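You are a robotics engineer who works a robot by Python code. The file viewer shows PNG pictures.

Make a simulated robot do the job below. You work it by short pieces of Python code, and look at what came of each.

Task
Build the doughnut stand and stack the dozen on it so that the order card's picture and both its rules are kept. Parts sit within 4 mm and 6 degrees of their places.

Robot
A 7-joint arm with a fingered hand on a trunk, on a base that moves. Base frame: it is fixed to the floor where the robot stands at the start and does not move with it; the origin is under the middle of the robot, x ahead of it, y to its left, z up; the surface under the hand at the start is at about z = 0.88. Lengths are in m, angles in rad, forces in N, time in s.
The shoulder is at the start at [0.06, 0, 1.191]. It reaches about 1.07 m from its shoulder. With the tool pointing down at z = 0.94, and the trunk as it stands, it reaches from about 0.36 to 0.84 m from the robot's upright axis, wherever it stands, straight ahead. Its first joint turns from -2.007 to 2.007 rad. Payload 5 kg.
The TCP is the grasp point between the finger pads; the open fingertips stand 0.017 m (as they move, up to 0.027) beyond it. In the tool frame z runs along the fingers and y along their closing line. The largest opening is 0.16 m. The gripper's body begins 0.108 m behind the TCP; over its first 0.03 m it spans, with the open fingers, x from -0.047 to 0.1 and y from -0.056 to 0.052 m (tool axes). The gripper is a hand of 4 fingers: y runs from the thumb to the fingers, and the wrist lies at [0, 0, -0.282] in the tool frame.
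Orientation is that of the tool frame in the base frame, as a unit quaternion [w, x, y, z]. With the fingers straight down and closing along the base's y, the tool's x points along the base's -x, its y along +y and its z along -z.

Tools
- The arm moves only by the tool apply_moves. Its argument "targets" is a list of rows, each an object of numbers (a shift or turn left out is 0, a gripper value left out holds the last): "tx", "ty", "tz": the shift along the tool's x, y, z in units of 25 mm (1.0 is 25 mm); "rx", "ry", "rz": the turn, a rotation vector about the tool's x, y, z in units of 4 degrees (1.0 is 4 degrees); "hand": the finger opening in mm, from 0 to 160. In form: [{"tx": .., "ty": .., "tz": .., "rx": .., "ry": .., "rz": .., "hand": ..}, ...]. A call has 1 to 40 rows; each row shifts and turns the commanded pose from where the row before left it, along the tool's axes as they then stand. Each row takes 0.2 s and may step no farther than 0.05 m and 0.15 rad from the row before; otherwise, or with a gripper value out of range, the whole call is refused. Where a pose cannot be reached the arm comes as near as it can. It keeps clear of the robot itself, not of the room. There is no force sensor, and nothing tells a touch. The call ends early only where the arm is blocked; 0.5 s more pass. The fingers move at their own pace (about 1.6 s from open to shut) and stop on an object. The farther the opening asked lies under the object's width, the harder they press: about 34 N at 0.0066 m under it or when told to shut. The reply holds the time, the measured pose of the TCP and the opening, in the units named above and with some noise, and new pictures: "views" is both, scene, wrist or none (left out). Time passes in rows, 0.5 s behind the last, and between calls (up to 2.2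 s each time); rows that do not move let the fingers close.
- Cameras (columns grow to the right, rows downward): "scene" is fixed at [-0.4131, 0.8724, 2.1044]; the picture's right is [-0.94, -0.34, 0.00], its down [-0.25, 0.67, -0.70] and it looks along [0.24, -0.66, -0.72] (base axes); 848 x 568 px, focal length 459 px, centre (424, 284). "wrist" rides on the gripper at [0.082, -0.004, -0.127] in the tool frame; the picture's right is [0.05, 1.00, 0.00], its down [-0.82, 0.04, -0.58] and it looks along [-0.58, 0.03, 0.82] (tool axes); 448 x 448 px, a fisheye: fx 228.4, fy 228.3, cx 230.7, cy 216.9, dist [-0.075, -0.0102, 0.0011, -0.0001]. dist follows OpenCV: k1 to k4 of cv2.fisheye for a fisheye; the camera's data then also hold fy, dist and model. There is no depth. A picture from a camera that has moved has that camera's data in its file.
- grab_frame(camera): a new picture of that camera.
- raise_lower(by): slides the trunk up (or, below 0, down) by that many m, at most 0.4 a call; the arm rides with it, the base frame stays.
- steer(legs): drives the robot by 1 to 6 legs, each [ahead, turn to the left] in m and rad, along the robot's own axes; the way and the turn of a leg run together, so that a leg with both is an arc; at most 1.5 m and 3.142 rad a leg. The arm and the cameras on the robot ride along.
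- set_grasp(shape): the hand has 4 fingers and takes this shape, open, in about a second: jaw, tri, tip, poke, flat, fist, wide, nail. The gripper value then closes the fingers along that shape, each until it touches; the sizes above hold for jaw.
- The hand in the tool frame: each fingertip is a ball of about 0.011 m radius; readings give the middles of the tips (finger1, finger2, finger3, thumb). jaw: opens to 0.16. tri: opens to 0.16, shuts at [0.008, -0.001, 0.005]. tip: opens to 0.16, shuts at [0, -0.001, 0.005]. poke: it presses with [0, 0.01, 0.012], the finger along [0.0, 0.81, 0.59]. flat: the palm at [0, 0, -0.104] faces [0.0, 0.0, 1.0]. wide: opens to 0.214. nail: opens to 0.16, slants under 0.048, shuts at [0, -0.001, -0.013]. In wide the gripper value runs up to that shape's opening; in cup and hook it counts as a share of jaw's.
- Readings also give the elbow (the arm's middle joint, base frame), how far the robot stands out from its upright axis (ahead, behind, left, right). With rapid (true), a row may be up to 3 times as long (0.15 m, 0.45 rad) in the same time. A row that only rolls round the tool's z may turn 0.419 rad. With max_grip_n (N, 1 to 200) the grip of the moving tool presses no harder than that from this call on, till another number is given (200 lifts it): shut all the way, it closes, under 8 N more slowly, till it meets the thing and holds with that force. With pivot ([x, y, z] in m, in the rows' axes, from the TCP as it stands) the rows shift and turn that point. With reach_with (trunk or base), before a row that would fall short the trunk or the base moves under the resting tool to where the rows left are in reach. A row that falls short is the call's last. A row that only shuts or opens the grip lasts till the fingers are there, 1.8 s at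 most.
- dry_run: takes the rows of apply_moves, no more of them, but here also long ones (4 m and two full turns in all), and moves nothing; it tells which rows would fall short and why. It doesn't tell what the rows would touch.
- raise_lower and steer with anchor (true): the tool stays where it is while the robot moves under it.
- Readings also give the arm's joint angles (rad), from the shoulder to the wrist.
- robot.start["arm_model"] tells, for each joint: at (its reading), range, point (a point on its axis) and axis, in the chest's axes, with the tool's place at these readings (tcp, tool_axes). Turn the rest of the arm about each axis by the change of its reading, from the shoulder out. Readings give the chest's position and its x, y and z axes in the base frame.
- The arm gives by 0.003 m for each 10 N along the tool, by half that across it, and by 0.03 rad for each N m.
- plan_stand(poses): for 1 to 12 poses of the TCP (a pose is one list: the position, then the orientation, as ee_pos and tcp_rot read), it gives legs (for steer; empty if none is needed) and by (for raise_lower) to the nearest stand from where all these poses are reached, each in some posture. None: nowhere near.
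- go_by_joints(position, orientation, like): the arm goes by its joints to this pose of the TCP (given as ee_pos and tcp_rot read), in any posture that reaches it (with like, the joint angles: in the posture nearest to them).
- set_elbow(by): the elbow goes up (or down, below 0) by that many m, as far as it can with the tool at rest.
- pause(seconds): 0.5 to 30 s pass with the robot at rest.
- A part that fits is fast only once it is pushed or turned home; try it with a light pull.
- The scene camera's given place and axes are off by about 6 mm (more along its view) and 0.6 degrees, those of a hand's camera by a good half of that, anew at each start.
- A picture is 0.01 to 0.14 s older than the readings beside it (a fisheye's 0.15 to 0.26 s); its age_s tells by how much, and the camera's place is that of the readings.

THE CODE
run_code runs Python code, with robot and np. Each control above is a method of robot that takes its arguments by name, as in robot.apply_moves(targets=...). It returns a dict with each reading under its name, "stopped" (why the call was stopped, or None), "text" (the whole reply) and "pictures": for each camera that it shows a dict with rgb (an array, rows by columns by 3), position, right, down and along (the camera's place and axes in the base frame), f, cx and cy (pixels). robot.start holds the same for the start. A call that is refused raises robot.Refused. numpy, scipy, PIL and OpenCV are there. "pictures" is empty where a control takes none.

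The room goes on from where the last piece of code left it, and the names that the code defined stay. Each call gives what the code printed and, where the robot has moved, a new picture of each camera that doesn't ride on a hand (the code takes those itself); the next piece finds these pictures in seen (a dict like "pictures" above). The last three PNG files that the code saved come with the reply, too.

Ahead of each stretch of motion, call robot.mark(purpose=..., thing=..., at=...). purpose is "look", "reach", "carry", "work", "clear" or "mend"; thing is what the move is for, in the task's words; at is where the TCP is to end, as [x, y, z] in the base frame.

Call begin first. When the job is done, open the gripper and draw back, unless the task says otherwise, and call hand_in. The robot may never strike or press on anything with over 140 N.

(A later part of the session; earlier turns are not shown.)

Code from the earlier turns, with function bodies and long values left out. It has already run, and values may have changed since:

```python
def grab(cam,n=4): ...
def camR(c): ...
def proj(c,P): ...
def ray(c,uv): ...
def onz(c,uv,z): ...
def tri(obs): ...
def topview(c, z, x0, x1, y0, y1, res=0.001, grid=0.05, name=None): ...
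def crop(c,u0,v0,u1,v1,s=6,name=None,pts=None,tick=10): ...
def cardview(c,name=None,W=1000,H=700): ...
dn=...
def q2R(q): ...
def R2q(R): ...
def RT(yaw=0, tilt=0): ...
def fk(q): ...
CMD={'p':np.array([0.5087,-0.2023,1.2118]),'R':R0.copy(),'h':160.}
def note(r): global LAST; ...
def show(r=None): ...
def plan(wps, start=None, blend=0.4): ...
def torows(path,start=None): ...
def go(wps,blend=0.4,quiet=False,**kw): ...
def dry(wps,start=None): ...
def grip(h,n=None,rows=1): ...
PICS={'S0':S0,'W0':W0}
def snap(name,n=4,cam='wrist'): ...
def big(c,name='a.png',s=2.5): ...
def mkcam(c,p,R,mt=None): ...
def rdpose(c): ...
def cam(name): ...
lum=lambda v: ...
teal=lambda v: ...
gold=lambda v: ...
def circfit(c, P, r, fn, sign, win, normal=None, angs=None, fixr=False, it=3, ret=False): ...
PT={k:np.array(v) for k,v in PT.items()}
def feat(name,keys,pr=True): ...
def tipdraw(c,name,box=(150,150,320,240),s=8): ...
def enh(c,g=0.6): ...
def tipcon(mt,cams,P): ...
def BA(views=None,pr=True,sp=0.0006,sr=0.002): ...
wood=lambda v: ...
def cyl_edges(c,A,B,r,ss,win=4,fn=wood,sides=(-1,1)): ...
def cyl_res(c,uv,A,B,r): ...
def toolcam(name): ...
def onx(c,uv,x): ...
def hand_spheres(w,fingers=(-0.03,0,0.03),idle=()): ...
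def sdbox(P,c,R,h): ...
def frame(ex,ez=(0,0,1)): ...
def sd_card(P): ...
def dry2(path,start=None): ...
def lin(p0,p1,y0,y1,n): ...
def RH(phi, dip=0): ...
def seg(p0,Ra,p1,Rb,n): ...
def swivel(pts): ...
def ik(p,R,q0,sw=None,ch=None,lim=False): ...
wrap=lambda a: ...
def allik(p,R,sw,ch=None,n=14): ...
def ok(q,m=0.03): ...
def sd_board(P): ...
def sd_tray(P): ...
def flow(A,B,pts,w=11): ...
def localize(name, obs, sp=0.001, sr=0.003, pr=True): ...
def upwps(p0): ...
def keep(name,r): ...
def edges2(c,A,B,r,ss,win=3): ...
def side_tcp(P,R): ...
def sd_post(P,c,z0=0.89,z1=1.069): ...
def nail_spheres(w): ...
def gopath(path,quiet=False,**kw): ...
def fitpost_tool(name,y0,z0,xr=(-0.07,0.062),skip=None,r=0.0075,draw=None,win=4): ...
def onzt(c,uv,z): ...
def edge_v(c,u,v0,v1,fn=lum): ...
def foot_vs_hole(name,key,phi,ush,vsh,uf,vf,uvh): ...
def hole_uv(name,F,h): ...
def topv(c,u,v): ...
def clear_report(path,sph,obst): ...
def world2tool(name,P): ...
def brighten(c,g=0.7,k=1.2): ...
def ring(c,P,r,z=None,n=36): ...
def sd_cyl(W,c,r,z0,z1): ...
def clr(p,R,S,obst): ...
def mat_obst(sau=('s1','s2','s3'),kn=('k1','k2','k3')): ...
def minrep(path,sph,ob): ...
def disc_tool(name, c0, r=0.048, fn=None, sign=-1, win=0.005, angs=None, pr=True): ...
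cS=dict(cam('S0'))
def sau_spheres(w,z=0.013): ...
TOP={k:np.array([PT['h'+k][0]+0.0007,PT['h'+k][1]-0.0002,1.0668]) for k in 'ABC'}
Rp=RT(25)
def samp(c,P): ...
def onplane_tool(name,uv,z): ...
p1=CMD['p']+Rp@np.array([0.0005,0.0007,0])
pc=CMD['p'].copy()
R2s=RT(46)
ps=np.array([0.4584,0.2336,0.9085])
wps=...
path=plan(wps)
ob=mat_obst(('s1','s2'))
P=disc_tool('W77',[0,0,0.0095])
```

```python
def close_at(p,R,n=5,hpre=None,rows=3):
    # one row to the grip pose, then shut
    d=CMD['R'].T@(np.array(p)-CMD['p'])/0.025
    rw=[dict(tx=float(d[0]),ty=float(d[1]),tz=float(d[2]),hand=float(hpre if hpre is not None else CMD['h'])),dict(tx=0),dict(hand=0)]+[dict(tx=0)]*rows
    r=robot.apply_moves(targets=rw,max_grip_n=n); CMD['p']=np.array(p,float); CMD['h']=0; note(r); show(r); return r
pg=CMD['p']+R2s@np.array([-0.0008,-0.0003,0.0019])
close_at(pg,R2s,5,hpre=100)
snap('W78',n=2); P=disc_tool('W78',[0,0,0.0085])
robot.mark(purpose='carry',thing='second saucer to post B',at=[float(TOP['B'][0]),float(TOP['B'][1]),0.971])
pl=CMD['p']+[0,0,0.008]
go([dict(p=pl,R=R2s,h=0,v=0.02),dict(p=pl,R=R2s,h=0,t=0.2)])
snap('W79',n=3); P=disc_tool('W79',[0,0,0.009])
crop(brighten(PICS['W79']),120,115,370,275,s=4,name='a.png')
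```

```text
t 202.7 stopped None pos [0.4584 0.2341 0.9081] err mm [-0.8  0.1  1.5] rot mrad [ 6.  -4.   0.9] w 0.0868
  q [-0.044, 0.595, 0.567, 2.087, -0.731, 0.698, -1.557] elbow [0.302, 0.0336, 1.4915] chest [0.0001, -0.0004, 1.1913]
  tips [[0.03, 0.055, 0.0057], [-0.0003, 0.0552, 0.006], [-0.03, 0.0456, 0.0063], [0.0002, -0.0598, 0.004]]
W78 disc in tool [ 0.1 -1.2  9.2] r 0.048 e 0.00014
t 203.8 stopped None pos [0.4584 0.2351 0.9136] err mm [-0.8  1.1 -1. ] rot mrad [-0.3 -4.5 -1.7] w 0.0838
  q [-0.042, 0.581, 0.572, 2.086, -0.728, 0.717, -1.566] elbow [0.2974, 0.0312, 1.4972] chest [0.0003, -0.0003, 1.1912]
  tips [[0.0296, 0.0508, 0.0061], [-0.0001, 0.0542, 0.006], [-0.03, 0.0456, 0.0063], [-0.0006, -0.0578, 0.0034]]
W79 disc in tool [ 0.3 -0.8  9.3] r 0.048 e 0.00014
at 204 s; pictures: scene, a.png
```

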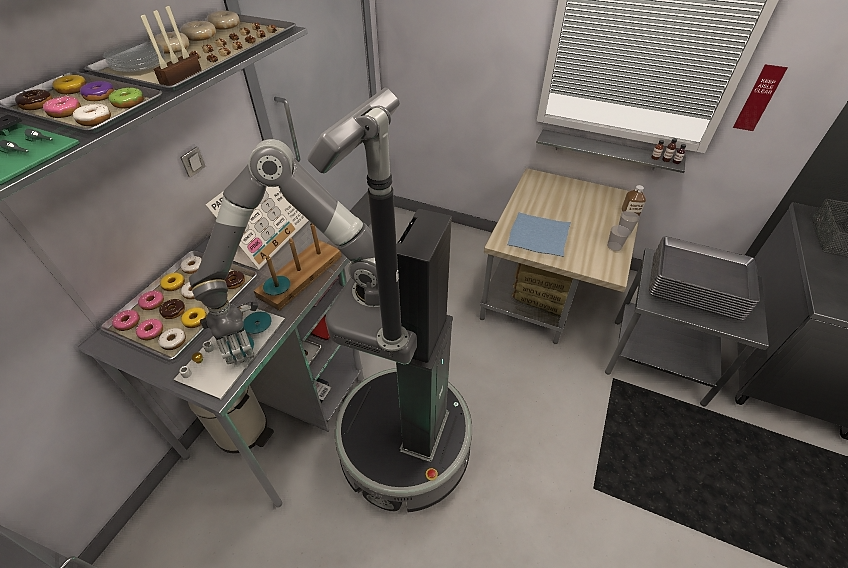

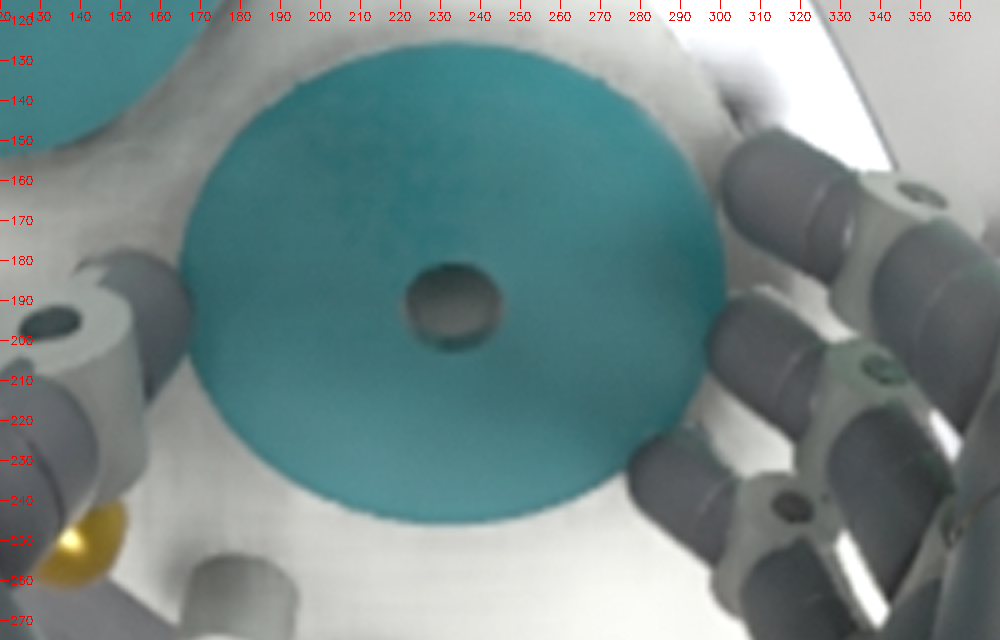

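```python
c=cam('W73'); print('B top from W73',onz(c,(119.6,101.6),1.0668), TOP['B'])
def saucer_to(k,Rp,Rs,P,name,via):
    pc=CMD['p'].copy()
    ov=TOP[k]-Rp@np.array([P[0],P[1],0]); ov[2]=1.091
    wps=[dict(p=pc+[0,0,0.02],R=Rs,h=0,v=0.06)]+via+[
     dict(p=ov+[0,0.01,0.016],R=Rp,h=0,v=0.14),
     dict(p=ov,R=Rp,h=0,v=0.05),dict(p=ov,R=Rp,h=0,t=0.4)]
    path=plan(wps); ob=mat_obst(('s1',) if k=='B' else ()); ob['card']=sd_card
    minrep(path[:-5],lambda w:sau_spheres(0.096),ob)
    return wps
RpB=RT(20)
pc=CMD['p'].copy()
wps=saucer_to('B',RpB,R2s,P,'W80',[dict(p=pc+[0.001,-0.03,0.11],R=R2s,h=0,v=0.14),dict(p=np.array([0.46,0.085,1.115]),R=RT(36),h=0,v=0.17)])
```

```text
B top from W73 [ 0.4554 -0.1406  1.0668] [ 0.4549 -0.1417  1.0668]
19 rows; {'s1': (18, 0), 'pB': (18, 18), 'pA': (22, 16), 'k2': (25, 0), 'cup1': (25, 0), 'cup2': (36, 0), 'k3': (61, 0)}
at 204 s; pictures: none, as the robot has not moved
```

```python
TOP['B']=np.array([0.4552,-0.1412,1.0668])
wps=saucer_to('B',RpB,R2s,P,'W80',[dict(p=pc+[0.001,-0.03,0.11],R=R2s,h=0,v=0.14),dict(p=np.array([0.46,0.085,1.115]),R=RT(36),h=0,v=0.17)])
go(wps)
snap('W80',n=6)
P=disc_tool('W80',[0,0,0.009])
big(PICS['W80'],'a.png',2)
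c=cam('W80')
crop(brighten(PICS['W80']),212,172,256,216,s=20,name='b.png',tick=2,pts=ring(c,TOP['B'],0.0045,n=16))
```

```text
19 rows; {'s1': (18, 0), 'pB': (18, 18), 'pA': (22, 16), 'k2': (25, 0), 'cup1': (25, 0), 'cup2': (36, 0), 'k3': (61, 0)}
t 208.8 stopped None pos [ 0.4543 -0.1413  1.0911] err mm [-0.9 -1.   0.1] rot mrad [ 2.3 -1.6 -1.3] w 0.0837
  q [0.707, 0.106, 0.382, 2.101, -0.344, 1.101, -2.517] elbow [0.1257, -0.036, 1.5715] chest [0.0004, -0.0004, 1.1913]
  tips [[0.0296, 0.0508, 0.0061], [-0.0001, 0.0542, 0.006], [-0.0296, 0.0452, 0.0076], [-0.0006, -0.0578, 0.0034]]
W80 disc in tool [ 0.7 -0.8  8.5] r 0.048 e 0.0003
at 209 s; pictures: scene, a.png, b.png
```

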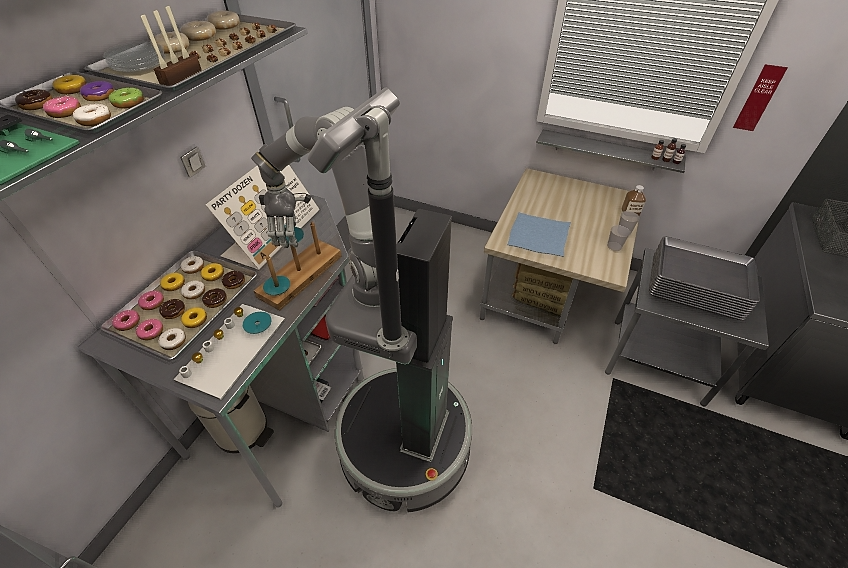

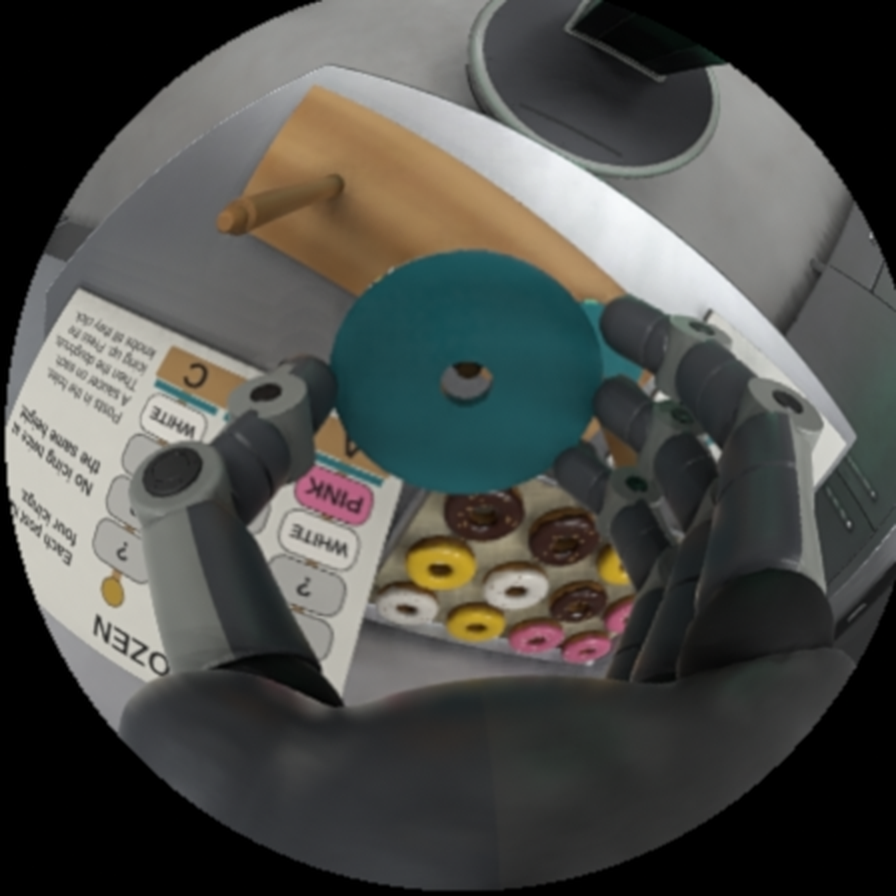

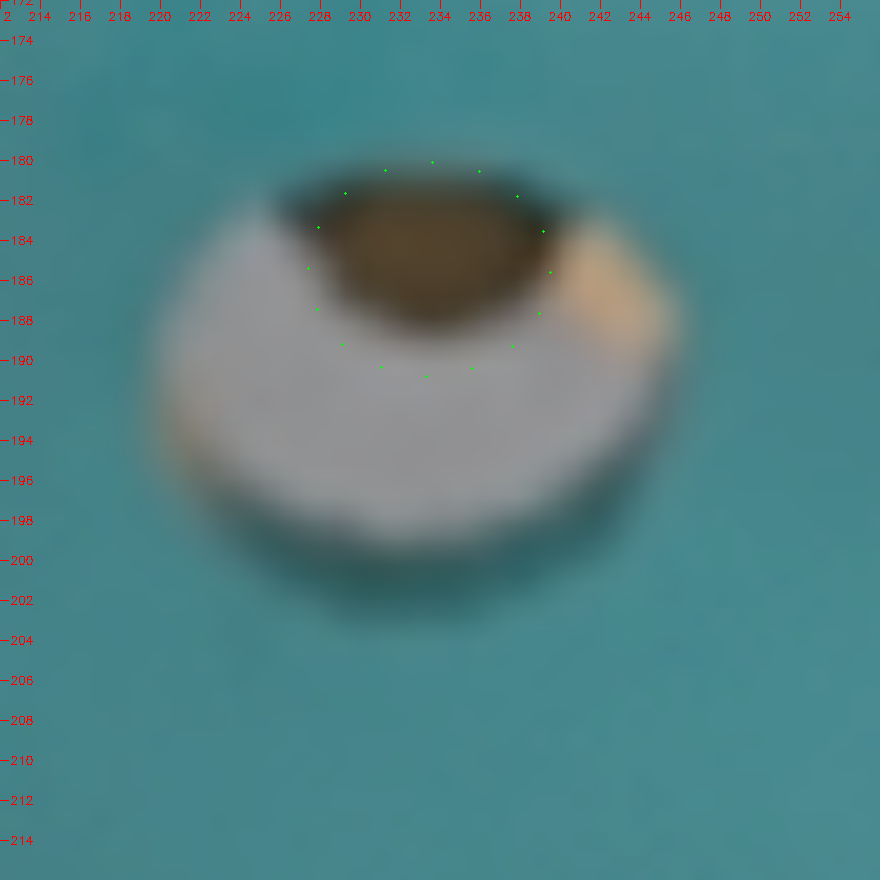

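```python
zt=PICS['W80']['read']['ee_pos'][2]-1.0668
T=onplane_tool('W80',(233.8,183.8),zt); H=onplane_tool('W80',(232.8,191.8),0.009)
print(T,H,P)
print('C top',onz(cam('W80'),(114.3,110.6),1.0668),TOP['C'])
dl=np.array([T[0]-(P[0]+H[0])/2,T[1]-(P[1]+H[1])/2,0]); print(dl)
p1=CMD['p']+RpB@dl
go([dict(p=p1-[0,0,0.006],R=RpB,h=0,v=0.03),dict(p=np.array([p1[0],p1[1],1.06]),R=RpB,h=0,v=0.035),dict(p=np.array([p1[0],p1[1],1.06]),R=RpB,h=0,t=0.2)])
snap('W81',n=4)
P1=disc_tool('W81',[0,0,0.009])
crop(brighten(PICS['W81']),150,115,320,260,s=6,name='b.png')
```

```text
[ 0.0006 -0.0001  0.0243] [ 0.0022 -0.001   0.009 ] [ 0.0007 -0.0008  0.0085]
C top [ 0.4292 -0.2467  1.0668] [ 0.4302 -0.2491  1.0668]
[-0.0009  0.0008  0.    ]
t 210.7 stopped None pos [ 0.4553 -0.1393  1.0602] err mm [-0.4 -0.   0.2] rot mrad [ 2.3 -1.6 -1.3] w 0.0837
  q [0.695, 0.155, 0.377, 2.138, -0.34, 1.005, -2.461] elbow [0.1422, -0.0496, 1.5683] chest [0.0004, -0.0005, 1.1913]
  tips [[0.0296, 0.0508, 0.0061], [-0.0001, 0.0542, 0.006], [-0.0296, 0.0452, 0.0076], [-0.0006, -0.0578, 0.0034]]
W81 disc in tool [ 0.7 -0.8  8.4] r 0.048 e 0.00031
at 211 s; pictures: scene, b.png
```

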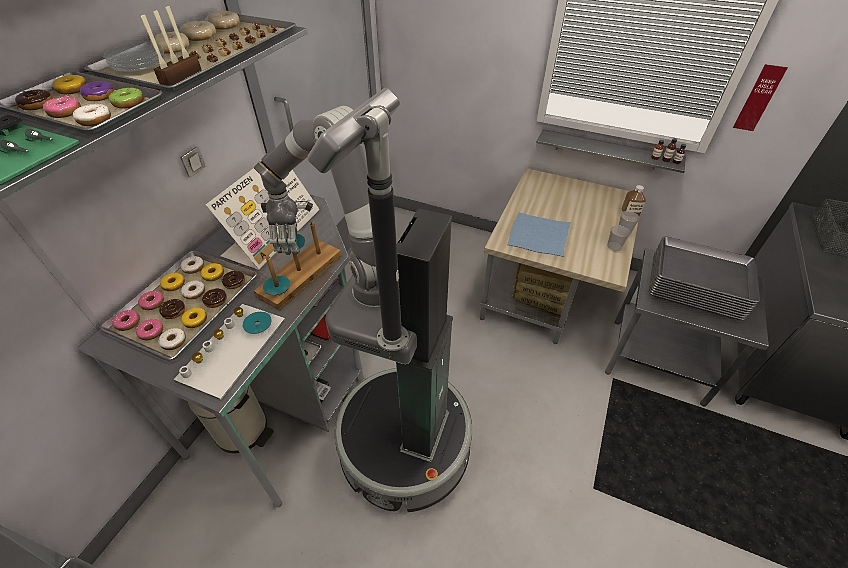

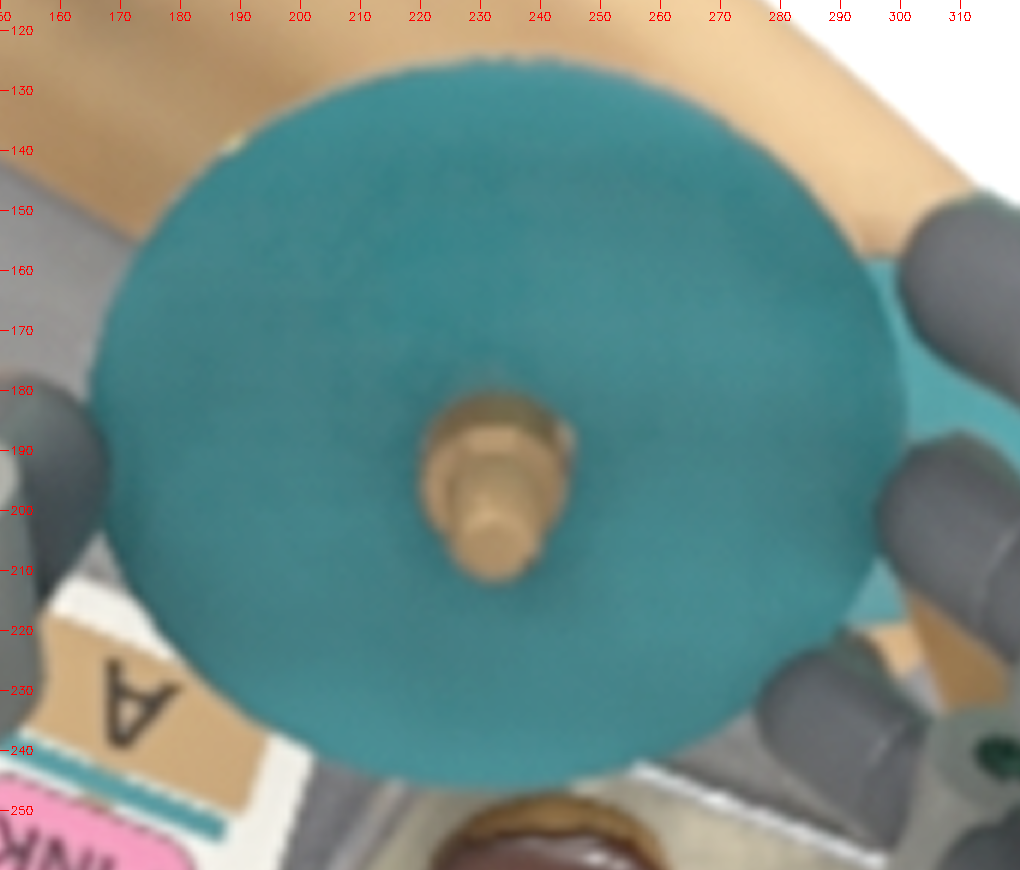

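```python
p1=CMD['p']+RpB@np.array([0.0003,-0.0006,0]); p1[2]=0.971
ob=mat_obst(('s1',)); ob['card']=sd_card
print({k:round(v*1000) for k,v in clr(p1,RpB,hand_spheres(0.106),ob).items() if v<0.05})
go([dict(p=p1+[0,0,0.012],R=RpB,h=0,v=0.09),dict(p=p1,R=RpB,h=0,v=0.04)])
pc=CMD['p'].copy()
robot.mark(purpose='clear',thing='saucer on post B',at=pc.tolist())
go([dict(p=pc,R=RpB,h=106,t=0.2),dict(p=pc,R=RpB,h=106,t=0.4)],blend=0.0)
snap('W82',n=3); big(PICS['W82'],'b.png',2)
P=disc_tool('W82',[0,0,0.047]); print('world z',PICS['W82']['read']['ee_pos'][2]-P[2])
c=cam('W77'); print(circfit(c,PT['s1'],0.048,teal,-1,0.005,fixr=True)[:3],circfit(c,PT['s2'],0.048,teal,-1,0.005,fixr=True)[:3])
R1s=RT(38)
ps=np.array([0.4658,0.1215,0.9085])
wps=[dict(p=pc+[0.002,0.0,0.10],R=RpB,h=106,v=0.18),
     dict(p=pc+[0.006,0.04,0.135],R=RT(22),h=106,v=0.2),
     dict(p=np.array([0.465,0.05,1.105]),R=RT(32),h=106,v=0.22),
     dict(p=np.array([0.466,0.115,1.03]),R=R1s,h=106,v=0.22),
     dict(p=ps+[0,0,0.035],R=R1s,h=106,v=0.2),
     dict(p=ps,R=R1s,h=104,v=0.07),dict(p=ps,R=R1s,h=104,t=0.4)]
path=plan(wps)
minrep(path,hand_spheres,ob)
```

```text
{'board': 41, 'pA': 15, 'pB': 10, 'pC': 39}
t 212.7 stopped None pos [ 0.4557 -0.1391  0.9702] err mm [ 0.1  0.9 -0.8] rot mrad [ 2.3 -1.6 -1.3] w 0.0837
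  q [0.698, 0.333, 0.394, 2.201, -0.4, 0.744, -2.269] elbow [0.193, -0.0926, 1.5457] chest [0.0001, 0.0005, 1.191]
  tips [[0.0296, 0.0508, 0.0061], [-0.0001, 0.0542, 0.006], [-0.03, 0.0452, 0.0071], [-0.0006, -0.0578, 0.0034]]
t 214.5 stopped None pos [ 0.4555 -0.1389  0.9706] err mm [-0.1  1.1 -0.4] rot mrad [ 2.3 -1.6 -1.3] w 0.1025
  q [0.698, 0.332, 0.394, 2.201, -0.4, 0.745, -2.269] elbow [0.193, -0.0926, 1.5457] chest [0.0, 0.0006, 1.191]
  tips [[0.0302, 0.063, 0.0058], [-0.0003, 0.0631, 0.0069], [-0.0305, 0.063, 0.0075], [-0.0002, -0.0654, 0.0046]]
W82 disc in tool [-0.9 -0.7 45.8] r 0.048 e 9e-05
world z 0.9247513763397289
(array([0.4683, 0.1212, 0.899 ]), 0.048, np.float64(0.0004040407873986025)) (array([0.4598, 0.2342, 0.8989]), 0.048, np.float64(0.00024104344288461768))
19 rows; {'s1': (4, 16), 'pA': (10, 3), 'pB': (19, 0), 'k1': (28, 16), 'board': (33, 16), 'pC': (42, 0), 'cup1': (73, 15)}
at 215 s; pictures: scene, b.png
```

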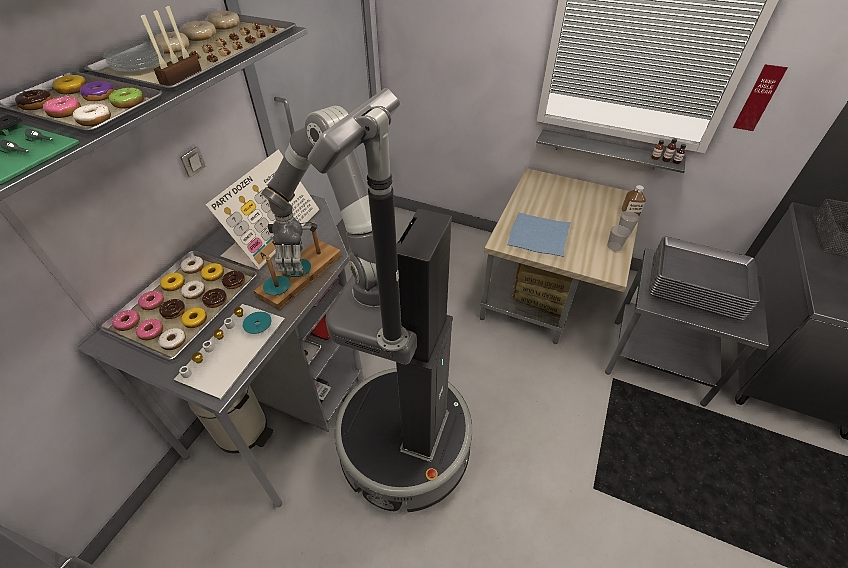

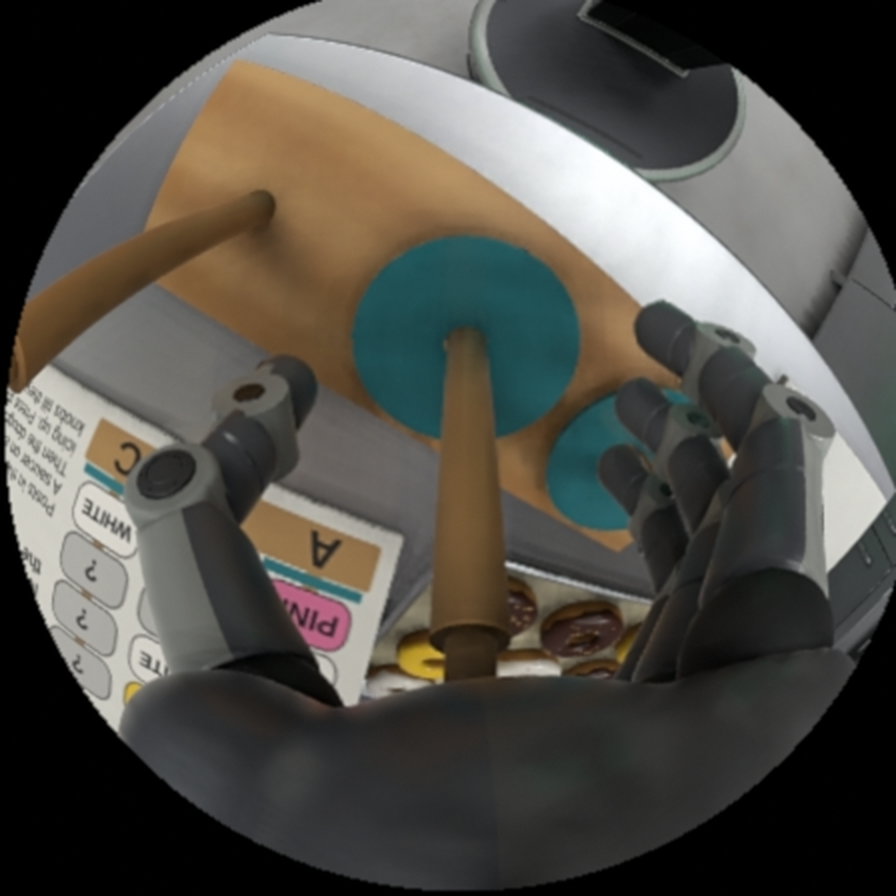

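```python
ps=np.array([0.4665,0.1212,0.9085])
wps=[dict(p=pc+[-0.002,0.0,0.125],R=RpB,h=106,v=0.2),
     dict(p=pc+[0.003,0.04,0.145],R=RT(22),h=106,v=0.2),
     dict(p=np.array([0.465,0.05,1.108]),R=RT(32),h=106,v=0.22),
     dict(p=np.array([0.466,0.115,1.03]),R=R1s,h=106,v=0.22),
     dict(p=ps+[0,0,0.035],R=R1s,h=106,v=0.2),
     dict(p=ps,R=R1s,h=104,v=0.07),dict(p=ps,R=R1s,h=104,t=0.4)]
path=plan(wps)
minrep(path,hand_spheres,ob)
robot.mark(purpose='reach',thing='third saucer',at=[0.4665,0.1212,0.906])
go(wps)
snap('W83',n=4)
P=disc_tool('W83',[0,0,0.0095]); print('world z',PICS['W83']['read']['ee_pos'][2]-P[2])
big(PICS['W83'],'a.png',2)
```

```text
19 rows; {'s1': (4, 16), 'pA': (15, 0), 'pB': (20, 0), 'k1': (28, 16), 'board': (33, 16), 'pC': (41, 1), 'cup1': (73, 15)}
t 218.6 stopped None pos [0.466  0.1215 0.9095] err mm [-0.5  0.3  1. ] rot mrad [ 2.5 -1.2 -1.4] w 0.1051
  q [0.159, 0.511, 0.504, 2.203, -0.644, 0.62, -1.676] elbow [0.2772, -0.0157, 1.5125] chest [-0.0001, 0.0007, 1.191]
  tips [[0.0302, 0.063, 0.0058], [-0.0003, 0.0631, 0.0069], [-0.0305, 0.063, 0.0075], [-0.0003, -0.0652, 0.004]]
W83 disc in tool [-0.9  0.3 10.1] r 0.048 e 0.00013
world z 0.899441604828423
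at 219 s; pictures: scene, a.png
```

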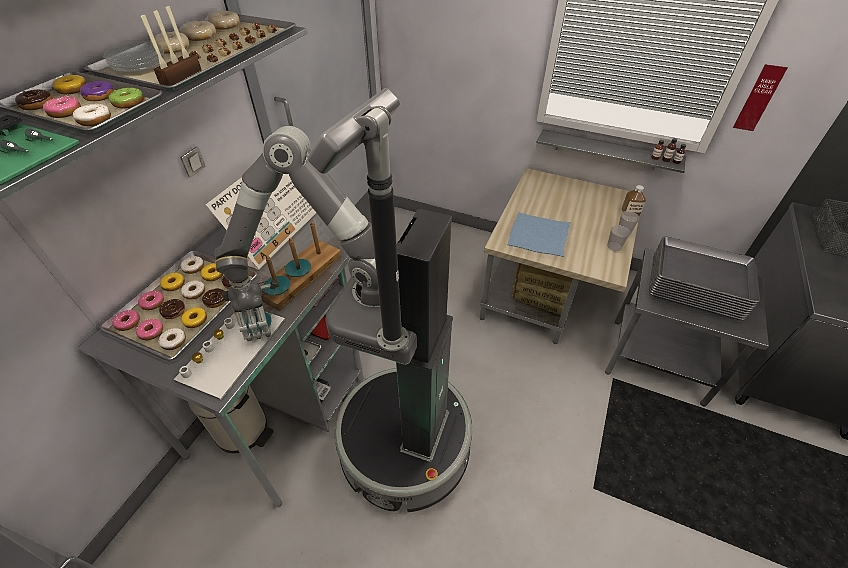

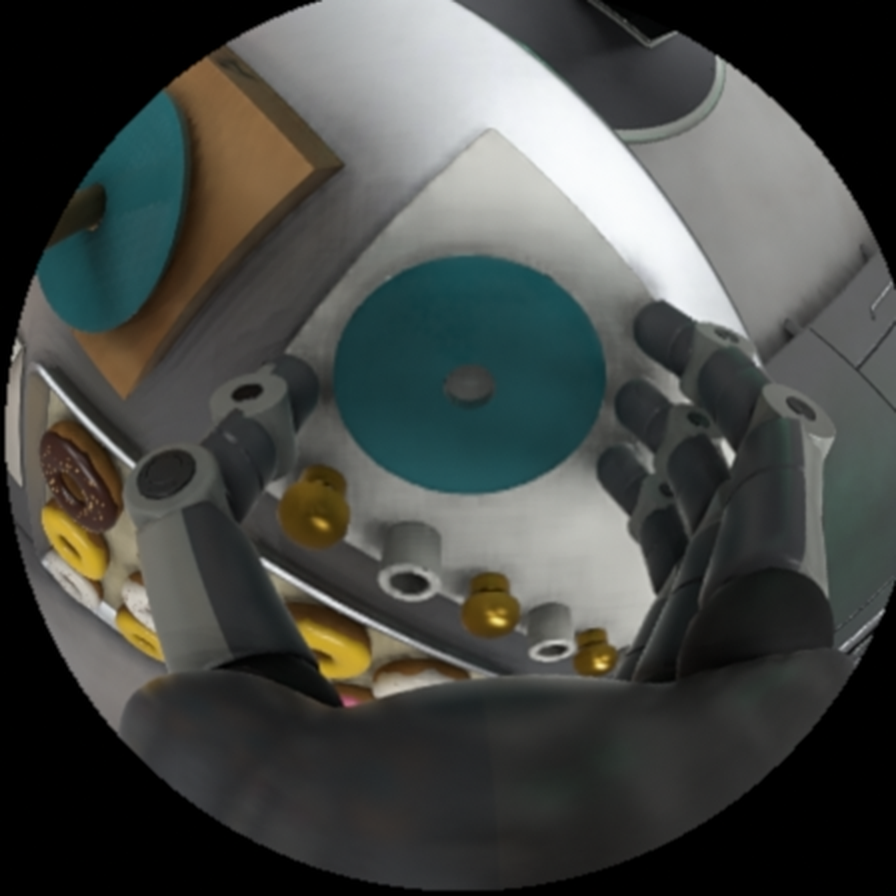

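```python
pg=CMD['p']+R1s@np.array([-0.0008,0.0003,0.0022])
close_at(pg,R1s,5,hpre=100)
snap('W84',n=8); P=disc_tool('W84',[0,0,0.0085])
robot.mark(purpose='carry',thing='third saucer to post C',at=[float(TOP['C'][0]),float(TOP['C'][1]),0.971])
pl=CMD['p']+[0,0,0.008]
go([dict(p=pl,R=R1s,h=0,v=0.02),dict(p=pl,R=R1s,h=0,t=0.2)])
snap('W85',n=8); P=disc_tool('W85',[0,0,0.009])
crop(brighten(PICS['W85']),120,115,370,275,s=4,name='a.png')
from PIL import Image
ax=(PT['hA']-PT['hC']); ax[2]=0; ax/=np.linalg.norm(ax); fr=np.array([-ax[1],ax[0],0])
print(ax,fr)
def frontview(c,res=0.0004,s0=0.18,s1=-0.18):
    ss=np.arange(s0,s1,-res); zz=np.arange(0.925,0.872,-res)
    Pw=PT['hB'][None,None,:]*[1,1,0]+fr*0.06+ss[None,:,None]*ax+zz[:,None,None]*np.array([0,0,1.])
    im=samp(c,Pw); return np.clip((im/255.)**0.6*255*1.5,0,255).astype(np.uint8)
ims=[frontview(cam('W85')),frontview(cam('W83')),frontview(cS)]
Image.fromarray(np.vstack(ims)).save('b.png')
```

```text
t 221.1 stopped None pos [0.467  0.1228 0.9081] err mm [0.1 0.9 1.8] rot mrad [ 5.7  2.  -3.3] w 0.0867
  q [0.162, 0.518, 0.508, 2.197, -0.641, 0.62, -1.681] elbow [0.2811, -0.0147, 1.5071] chest [-0.0002, 0.0007, 1.191]
  tips [[0.0299, 0.0516, 0.0058], [0.0005, 0.0586, 0.0058], [-0.0303, 0.0525, 0.006], [-0.0007, -0.0553, 0.0046]]
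W84 disc in tool [0.  2.2 9. ] r 0.048 e 0.00011
t 222.2 stopped None pos [0.4672 0.1218 0.9139] err mm [ 0.3 -0.1 -0.4] rot mrad [ 0.   0.  -1.4] w 0.0859
  q [0.166, 0.501, 0.515, 2.199, -0.637, 0.635, -1.688] elbow [0.277, -0.0173, 1.512] chest [0.0, 0.0007, 1.1909]
  tips [[0.0298, 0.0511, 0.0054], [0.0, 0.0577, 0.0067], [-0.0304, 0.0523, 0.0065], [-0.0007, -0.0553, 0.0046]]
W85 disc in tool [0.  2.1 9.6] r 0.048 e 0.00017
[0.2231 0.9748 0.    ] [-0.9748  0.2231  0.    ]
at 222 s; pictures: scene, a.png, b.png
```

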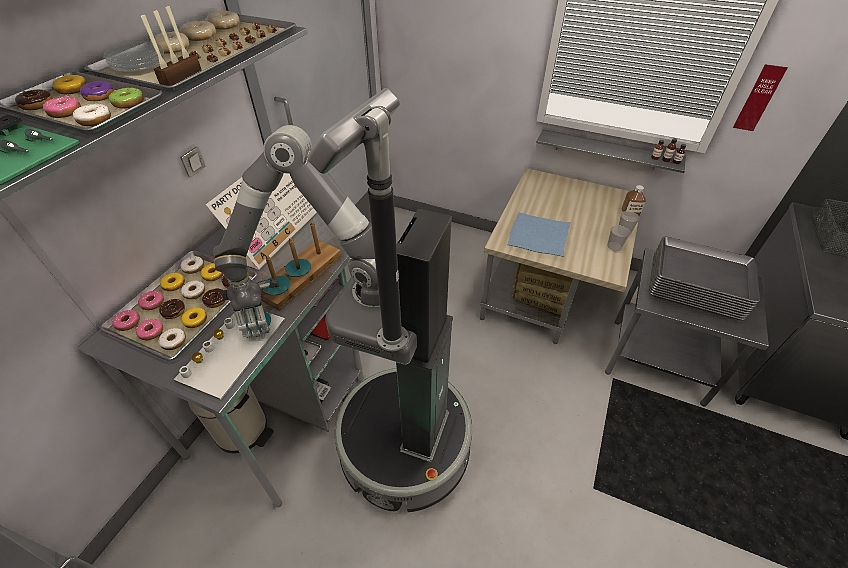

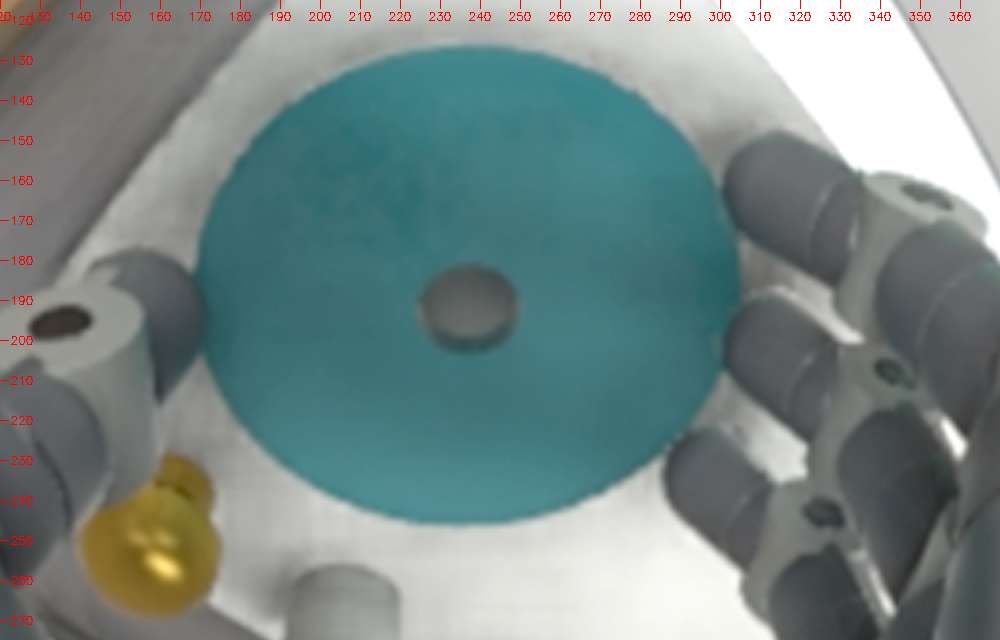

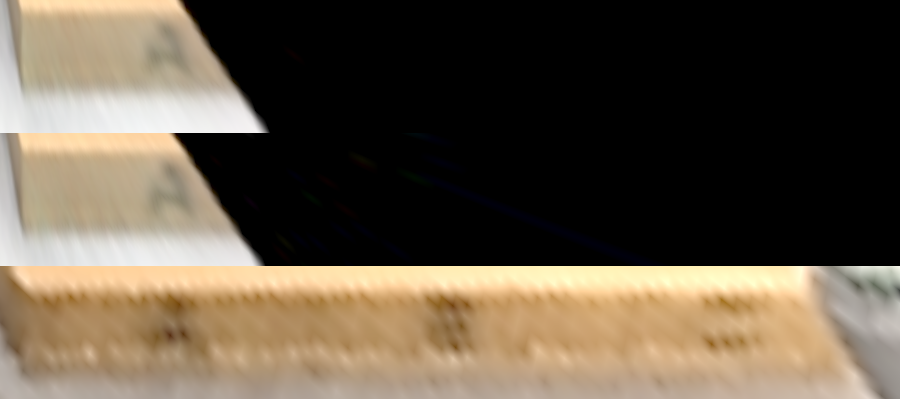

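```python
TOP['C']=np.array([0.4297,-0.2478,1.0668])
pc=CMD['p'].copy()
wps=saucer_to('C',RpB,R1s,P,'W86',[dict(p=pc+[0.0,-0.01,0.15],R=R1s,h=0,v=0.15),dict(p=np.array([0.464,0.06,1.118]),R=RT(35),h=0,v=0.15)])
go(wps)
snap('W86',n=6)
P=disc_tool('W86',[0,0.002,0.009])
big(PICS['W86'],'a.png',2)
c=cam('W86')
crop(brighten(PICS['W86']),216,172,260,216,s=20,name='b.png',tick=2,pts=ring(c,TOP['C'],0.0045,n=16))
```

```text
21 rows; {'pC': (18, 20), 'k1': (18, 1), 'pB': (22, 18), 'pA': (26, 14), 'cup1': (28, 0), 'board': (38, 0), 'k2': (61, 0)}
t 227.6 stopped None pos [ 0.4306 -0.2492  1.0908] err mm [ 0.2  0.6 -0.2] rot mrad [-2.7  3.6 -1.3] w 0.0857
  q [0.892, 0.173, 0.326, 2.021, -0.377, 1.122, -2.749] elbow [0.1348, -0.074, 1.5646] chest [0.0001, 0.0004, 1.1914]
  tips [[0.0298, 0.0511, 0.0054], [0.0002, 0.0565, 0.0068], [-0.0304, 0.0523, 0.0065], [-0.0007, -0.0553, 0.0046]]
W86 disc in tool [0.5 1.9 9.1] r 0.048 e 0.00035
at 228 s; pictures: scene, a.png, b.png
```

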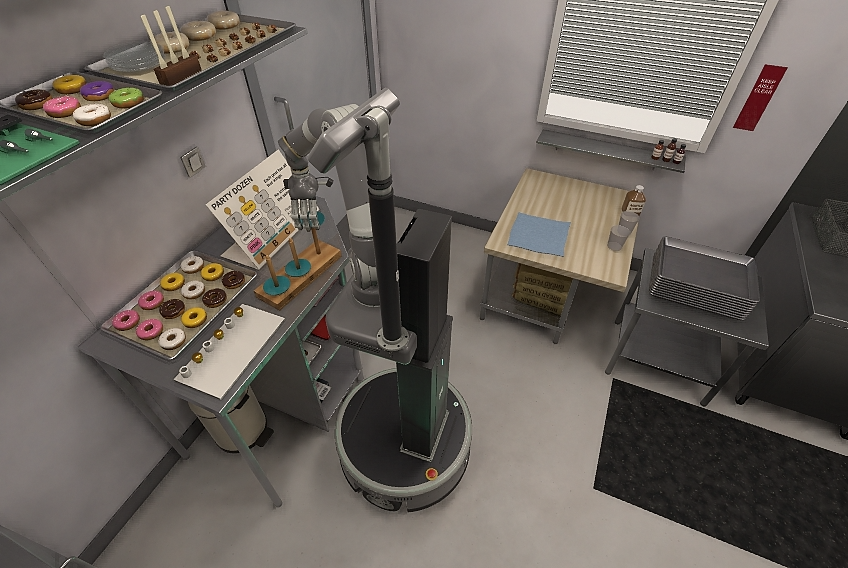

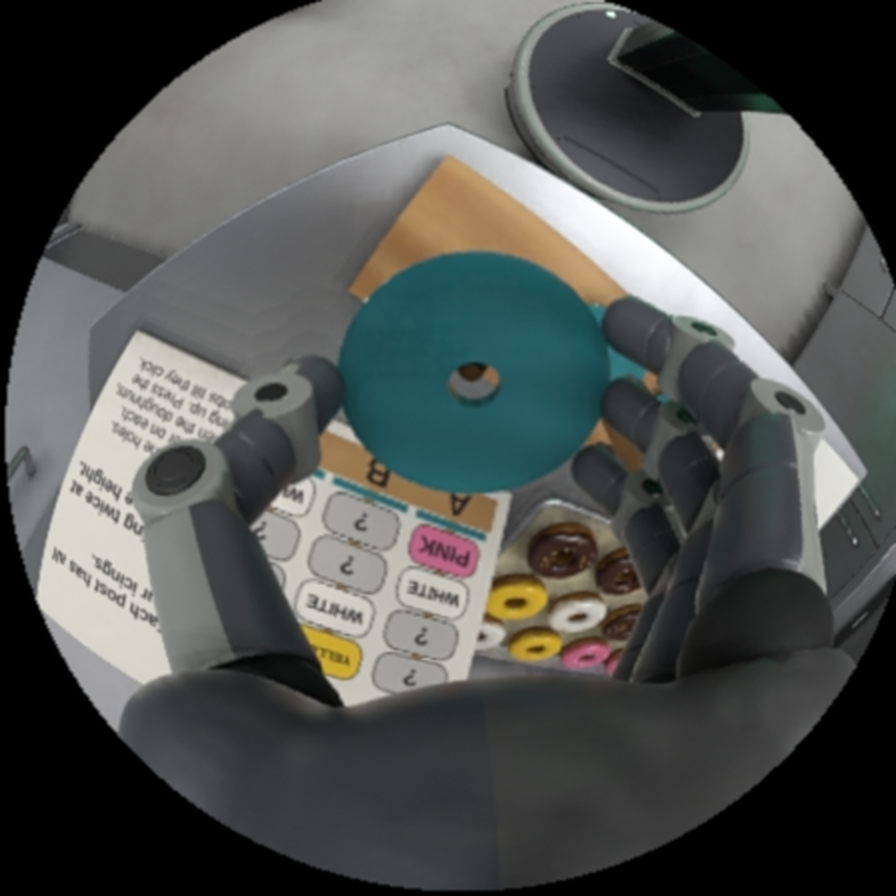

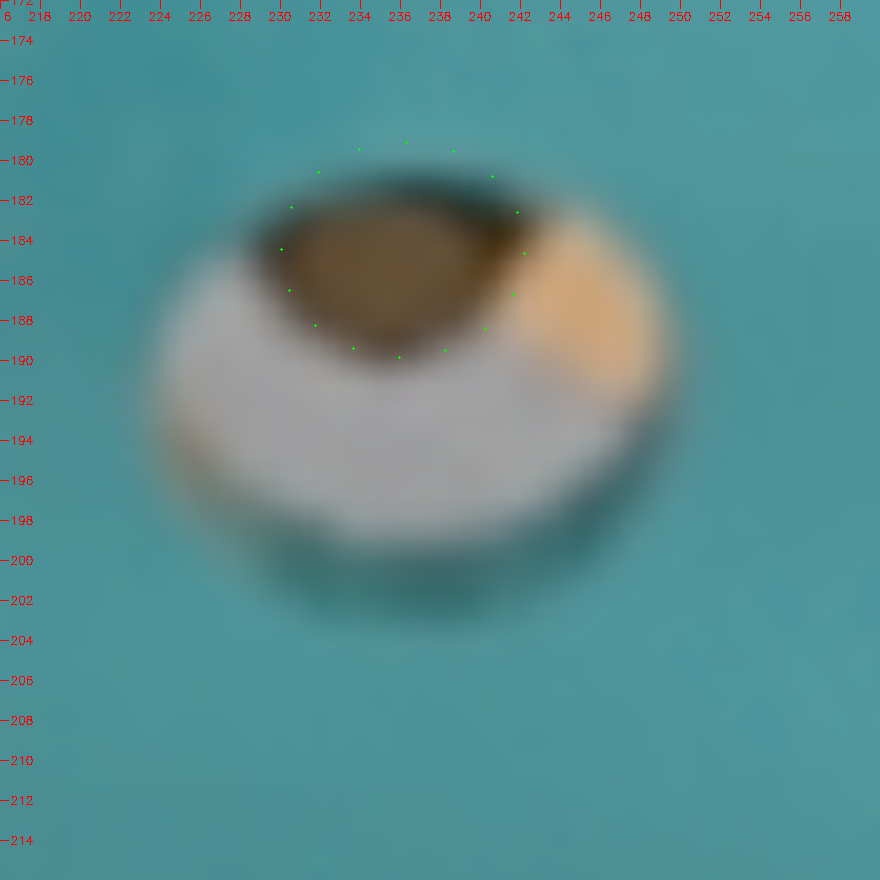

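```python
zt=PICS['W86']['read']['ee_pos'][2]-1.0668
T=onplane_tool('W86',(235.3,185.1),zt); H=onplane_tool('W86',(236.7,192.0),0.0092)
print(T,H,P)
dl=np.array([T[0]-(P[0]+H[0])/2+0.0004,T[1]-(P[1]+H[1])/2,0]); print(dl)
p1=CMD['p']+RpB@dl
go([dict(p=p1-[0,0,0.006],R=RpB,h=0,v=0.03),dict(p=np.array([p1[0],p1[1],1.06]),R=RpB,h=0,v=0.035),dict(p=np.array([p1[0],p1[1],1.06]),R=RpB,h=0,t=0.2)])
snap('W87',n=4)
P1=disc_tool('W87',[0,0.002,0.009])
crop(brighten(PICS['W87']),150,115,320,260,s=6,name='b.png')
```

```text
[-0.0002  0.0011  0.024 ] [0.0022 0.0017 0.0092] [0.0005 0.0019 0.0091]
[-0.0012 -0.0007  0.    ]
t 229.2 stopped None pos [ 0.4321 -0.2512  1.0596] err mm [ 0.3 -1.1 -0.4] rot mrad [-2.7  3.6 -1.3] w 0.0856
  q [0.88, 0.222, 0.321, 2.049, -0.372, 1.033, -2.702] elbow [0.1477, -0.0849, 1.5582] chest [0.0, 0.0005, 1.1914]
  tips [[0.0298, 0.0511, 0.0054], [0.0002, 0.0565, 0.0068], [-0.0304, 0.0523, 0.0065], [-0.0007, -0.0553, 0.0046]]
W87 disc in tool [0.4 1.9 9.2] r 0.048 e 0.00029
at 229 s; pictures: scene, b.png
```

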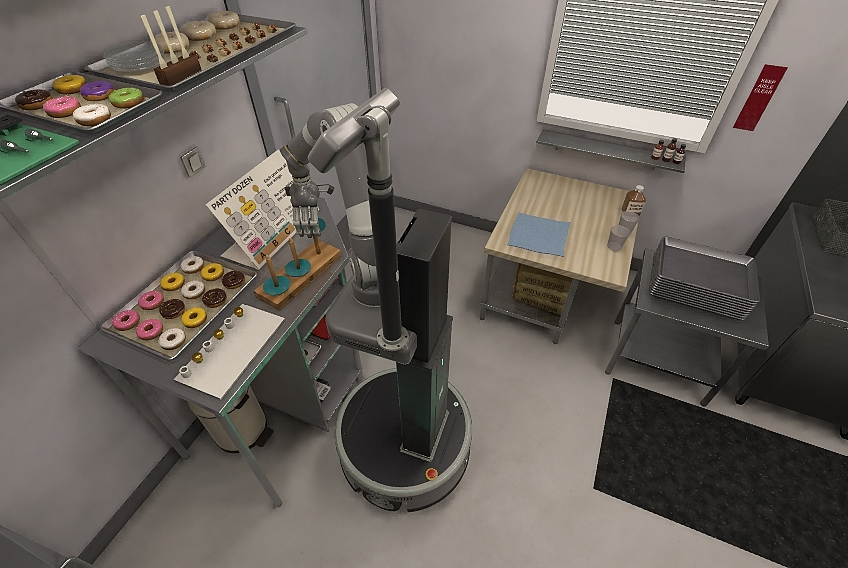

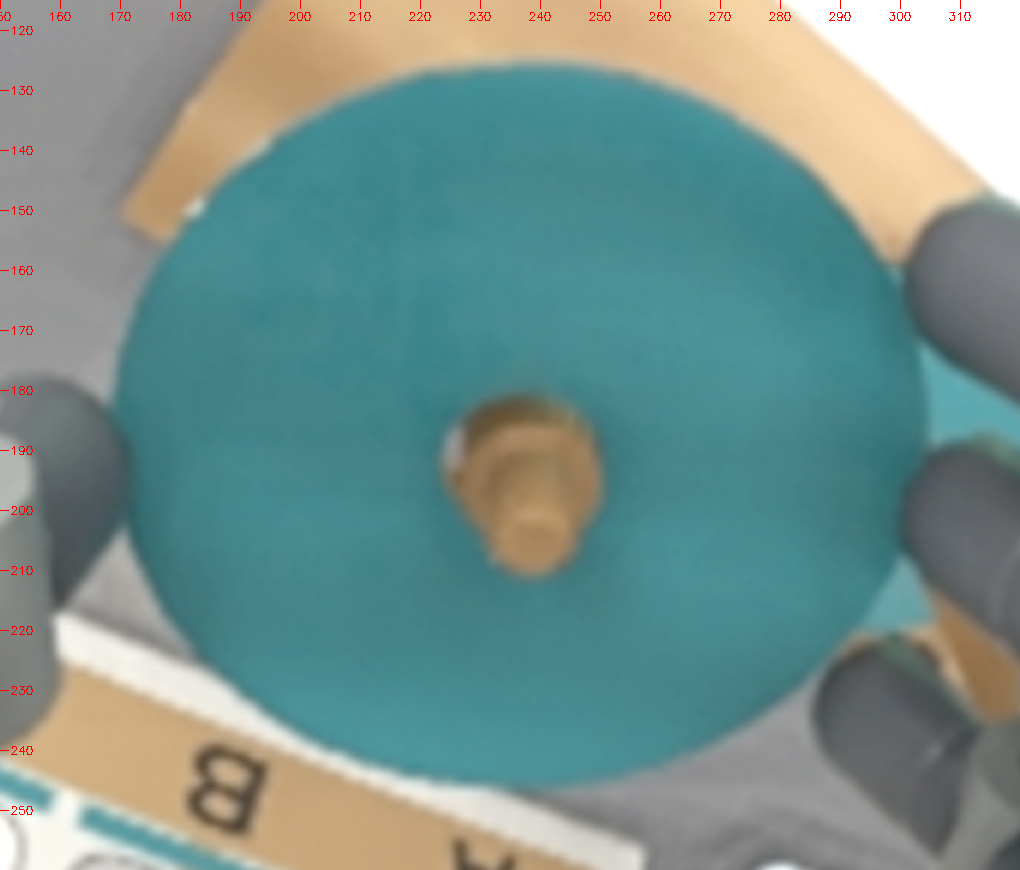

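```python
p1=CMD['p']+RpB@np.array([0.0006,0.0008,0]); p1[2]=0.971
go([dict(p=p1+[0,0,0.012],R=RpB,h=0,v=0.09),dict(p=p1,R=RpB,h=0,v=0.04)])
pc=CMD['p'].copy()
robot.mark(purpose='clear',thing='saucer on post C',at=pc.tolist())
go([dict(p=pc,R=RpB,h=106,t=0.2),dict(p=pc,R=RpB,h=106,t=0.4)],blend=0.0)
snap('W88',n=3); big(PICS['W88'],'b.png',2)
P=disc_tool('W88',[0,0,0.047]); print('world z',PICS['W88']['read']['ee_pos'][2]-P[2])
snap('S88',n=8,cam='scene')
crop(PICS['S88'],90,235,270,375,s=6,name='a.png')
print(dn)
```

```text
t 231.2 stopped None pos [ 0.4305 -0.2502  0.9705] err mm [-0.4 -0.7 -0.5] rot mrad [ 2.7 -3.6 -3.3] w 0.0856
  q [0.852, 0.375, 0.291, 2.121, -0.368, 0.773, -2.567] elbow [0.1844, -0.1246, 1.5377] chest [0.0, 0.0006, 1.1915]
  tips [[0.0298, 0.0511, 0.0054], [0.0002, 0.0565, 0.0068], [-0.0304, 0.0523, 0.0065], [-0.0007, -0.0553, 0.0046]]
t 233.0 stopped None pos [ 0.4305 -0.2502  0.9707] err mm [-0.4 -0.7 -0.3] rot mrad [ 0.7 -3.9 -3.3] w 0.1052
  q [0.852, 0.374, 0.291, 2.121, -0.367, 0.773, -2.567] elbow [0.1844, -0.1246, 1.5377] chest [0.0, 0.0006, 1.1914]
  tips [[0.0294, 0.0633, 0.0059], [0.0, 0.0643, 0.0067], [-0.03, 0.0629, 0.0056], [0.0001, -0.0645, 0.0035]]
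W88 disc in tool [-0.1  2.1 46.2] r 0.048 e 7e-05
world z 0.9244899570085314
{'W_far': (191.6, 262.3), 'Y_mid': (211.3, 269.7), 'C_near': (232.7, 277.6), 'Y_far': (171.2, 279.3), 'W_mid': (192, 287.5), 'C_near2': (213.5, 296), 'P_far': (150, 297.3), 'C_mid': (171, 306.5), 'Y_near': (193.5, 315), 'P_far2': (124.7, 317.8), 'P_mid': (148, 326.4), 'W_near': (170.7, 336.3)}
at 233 s; pictures: scene, b.png, a.png
```

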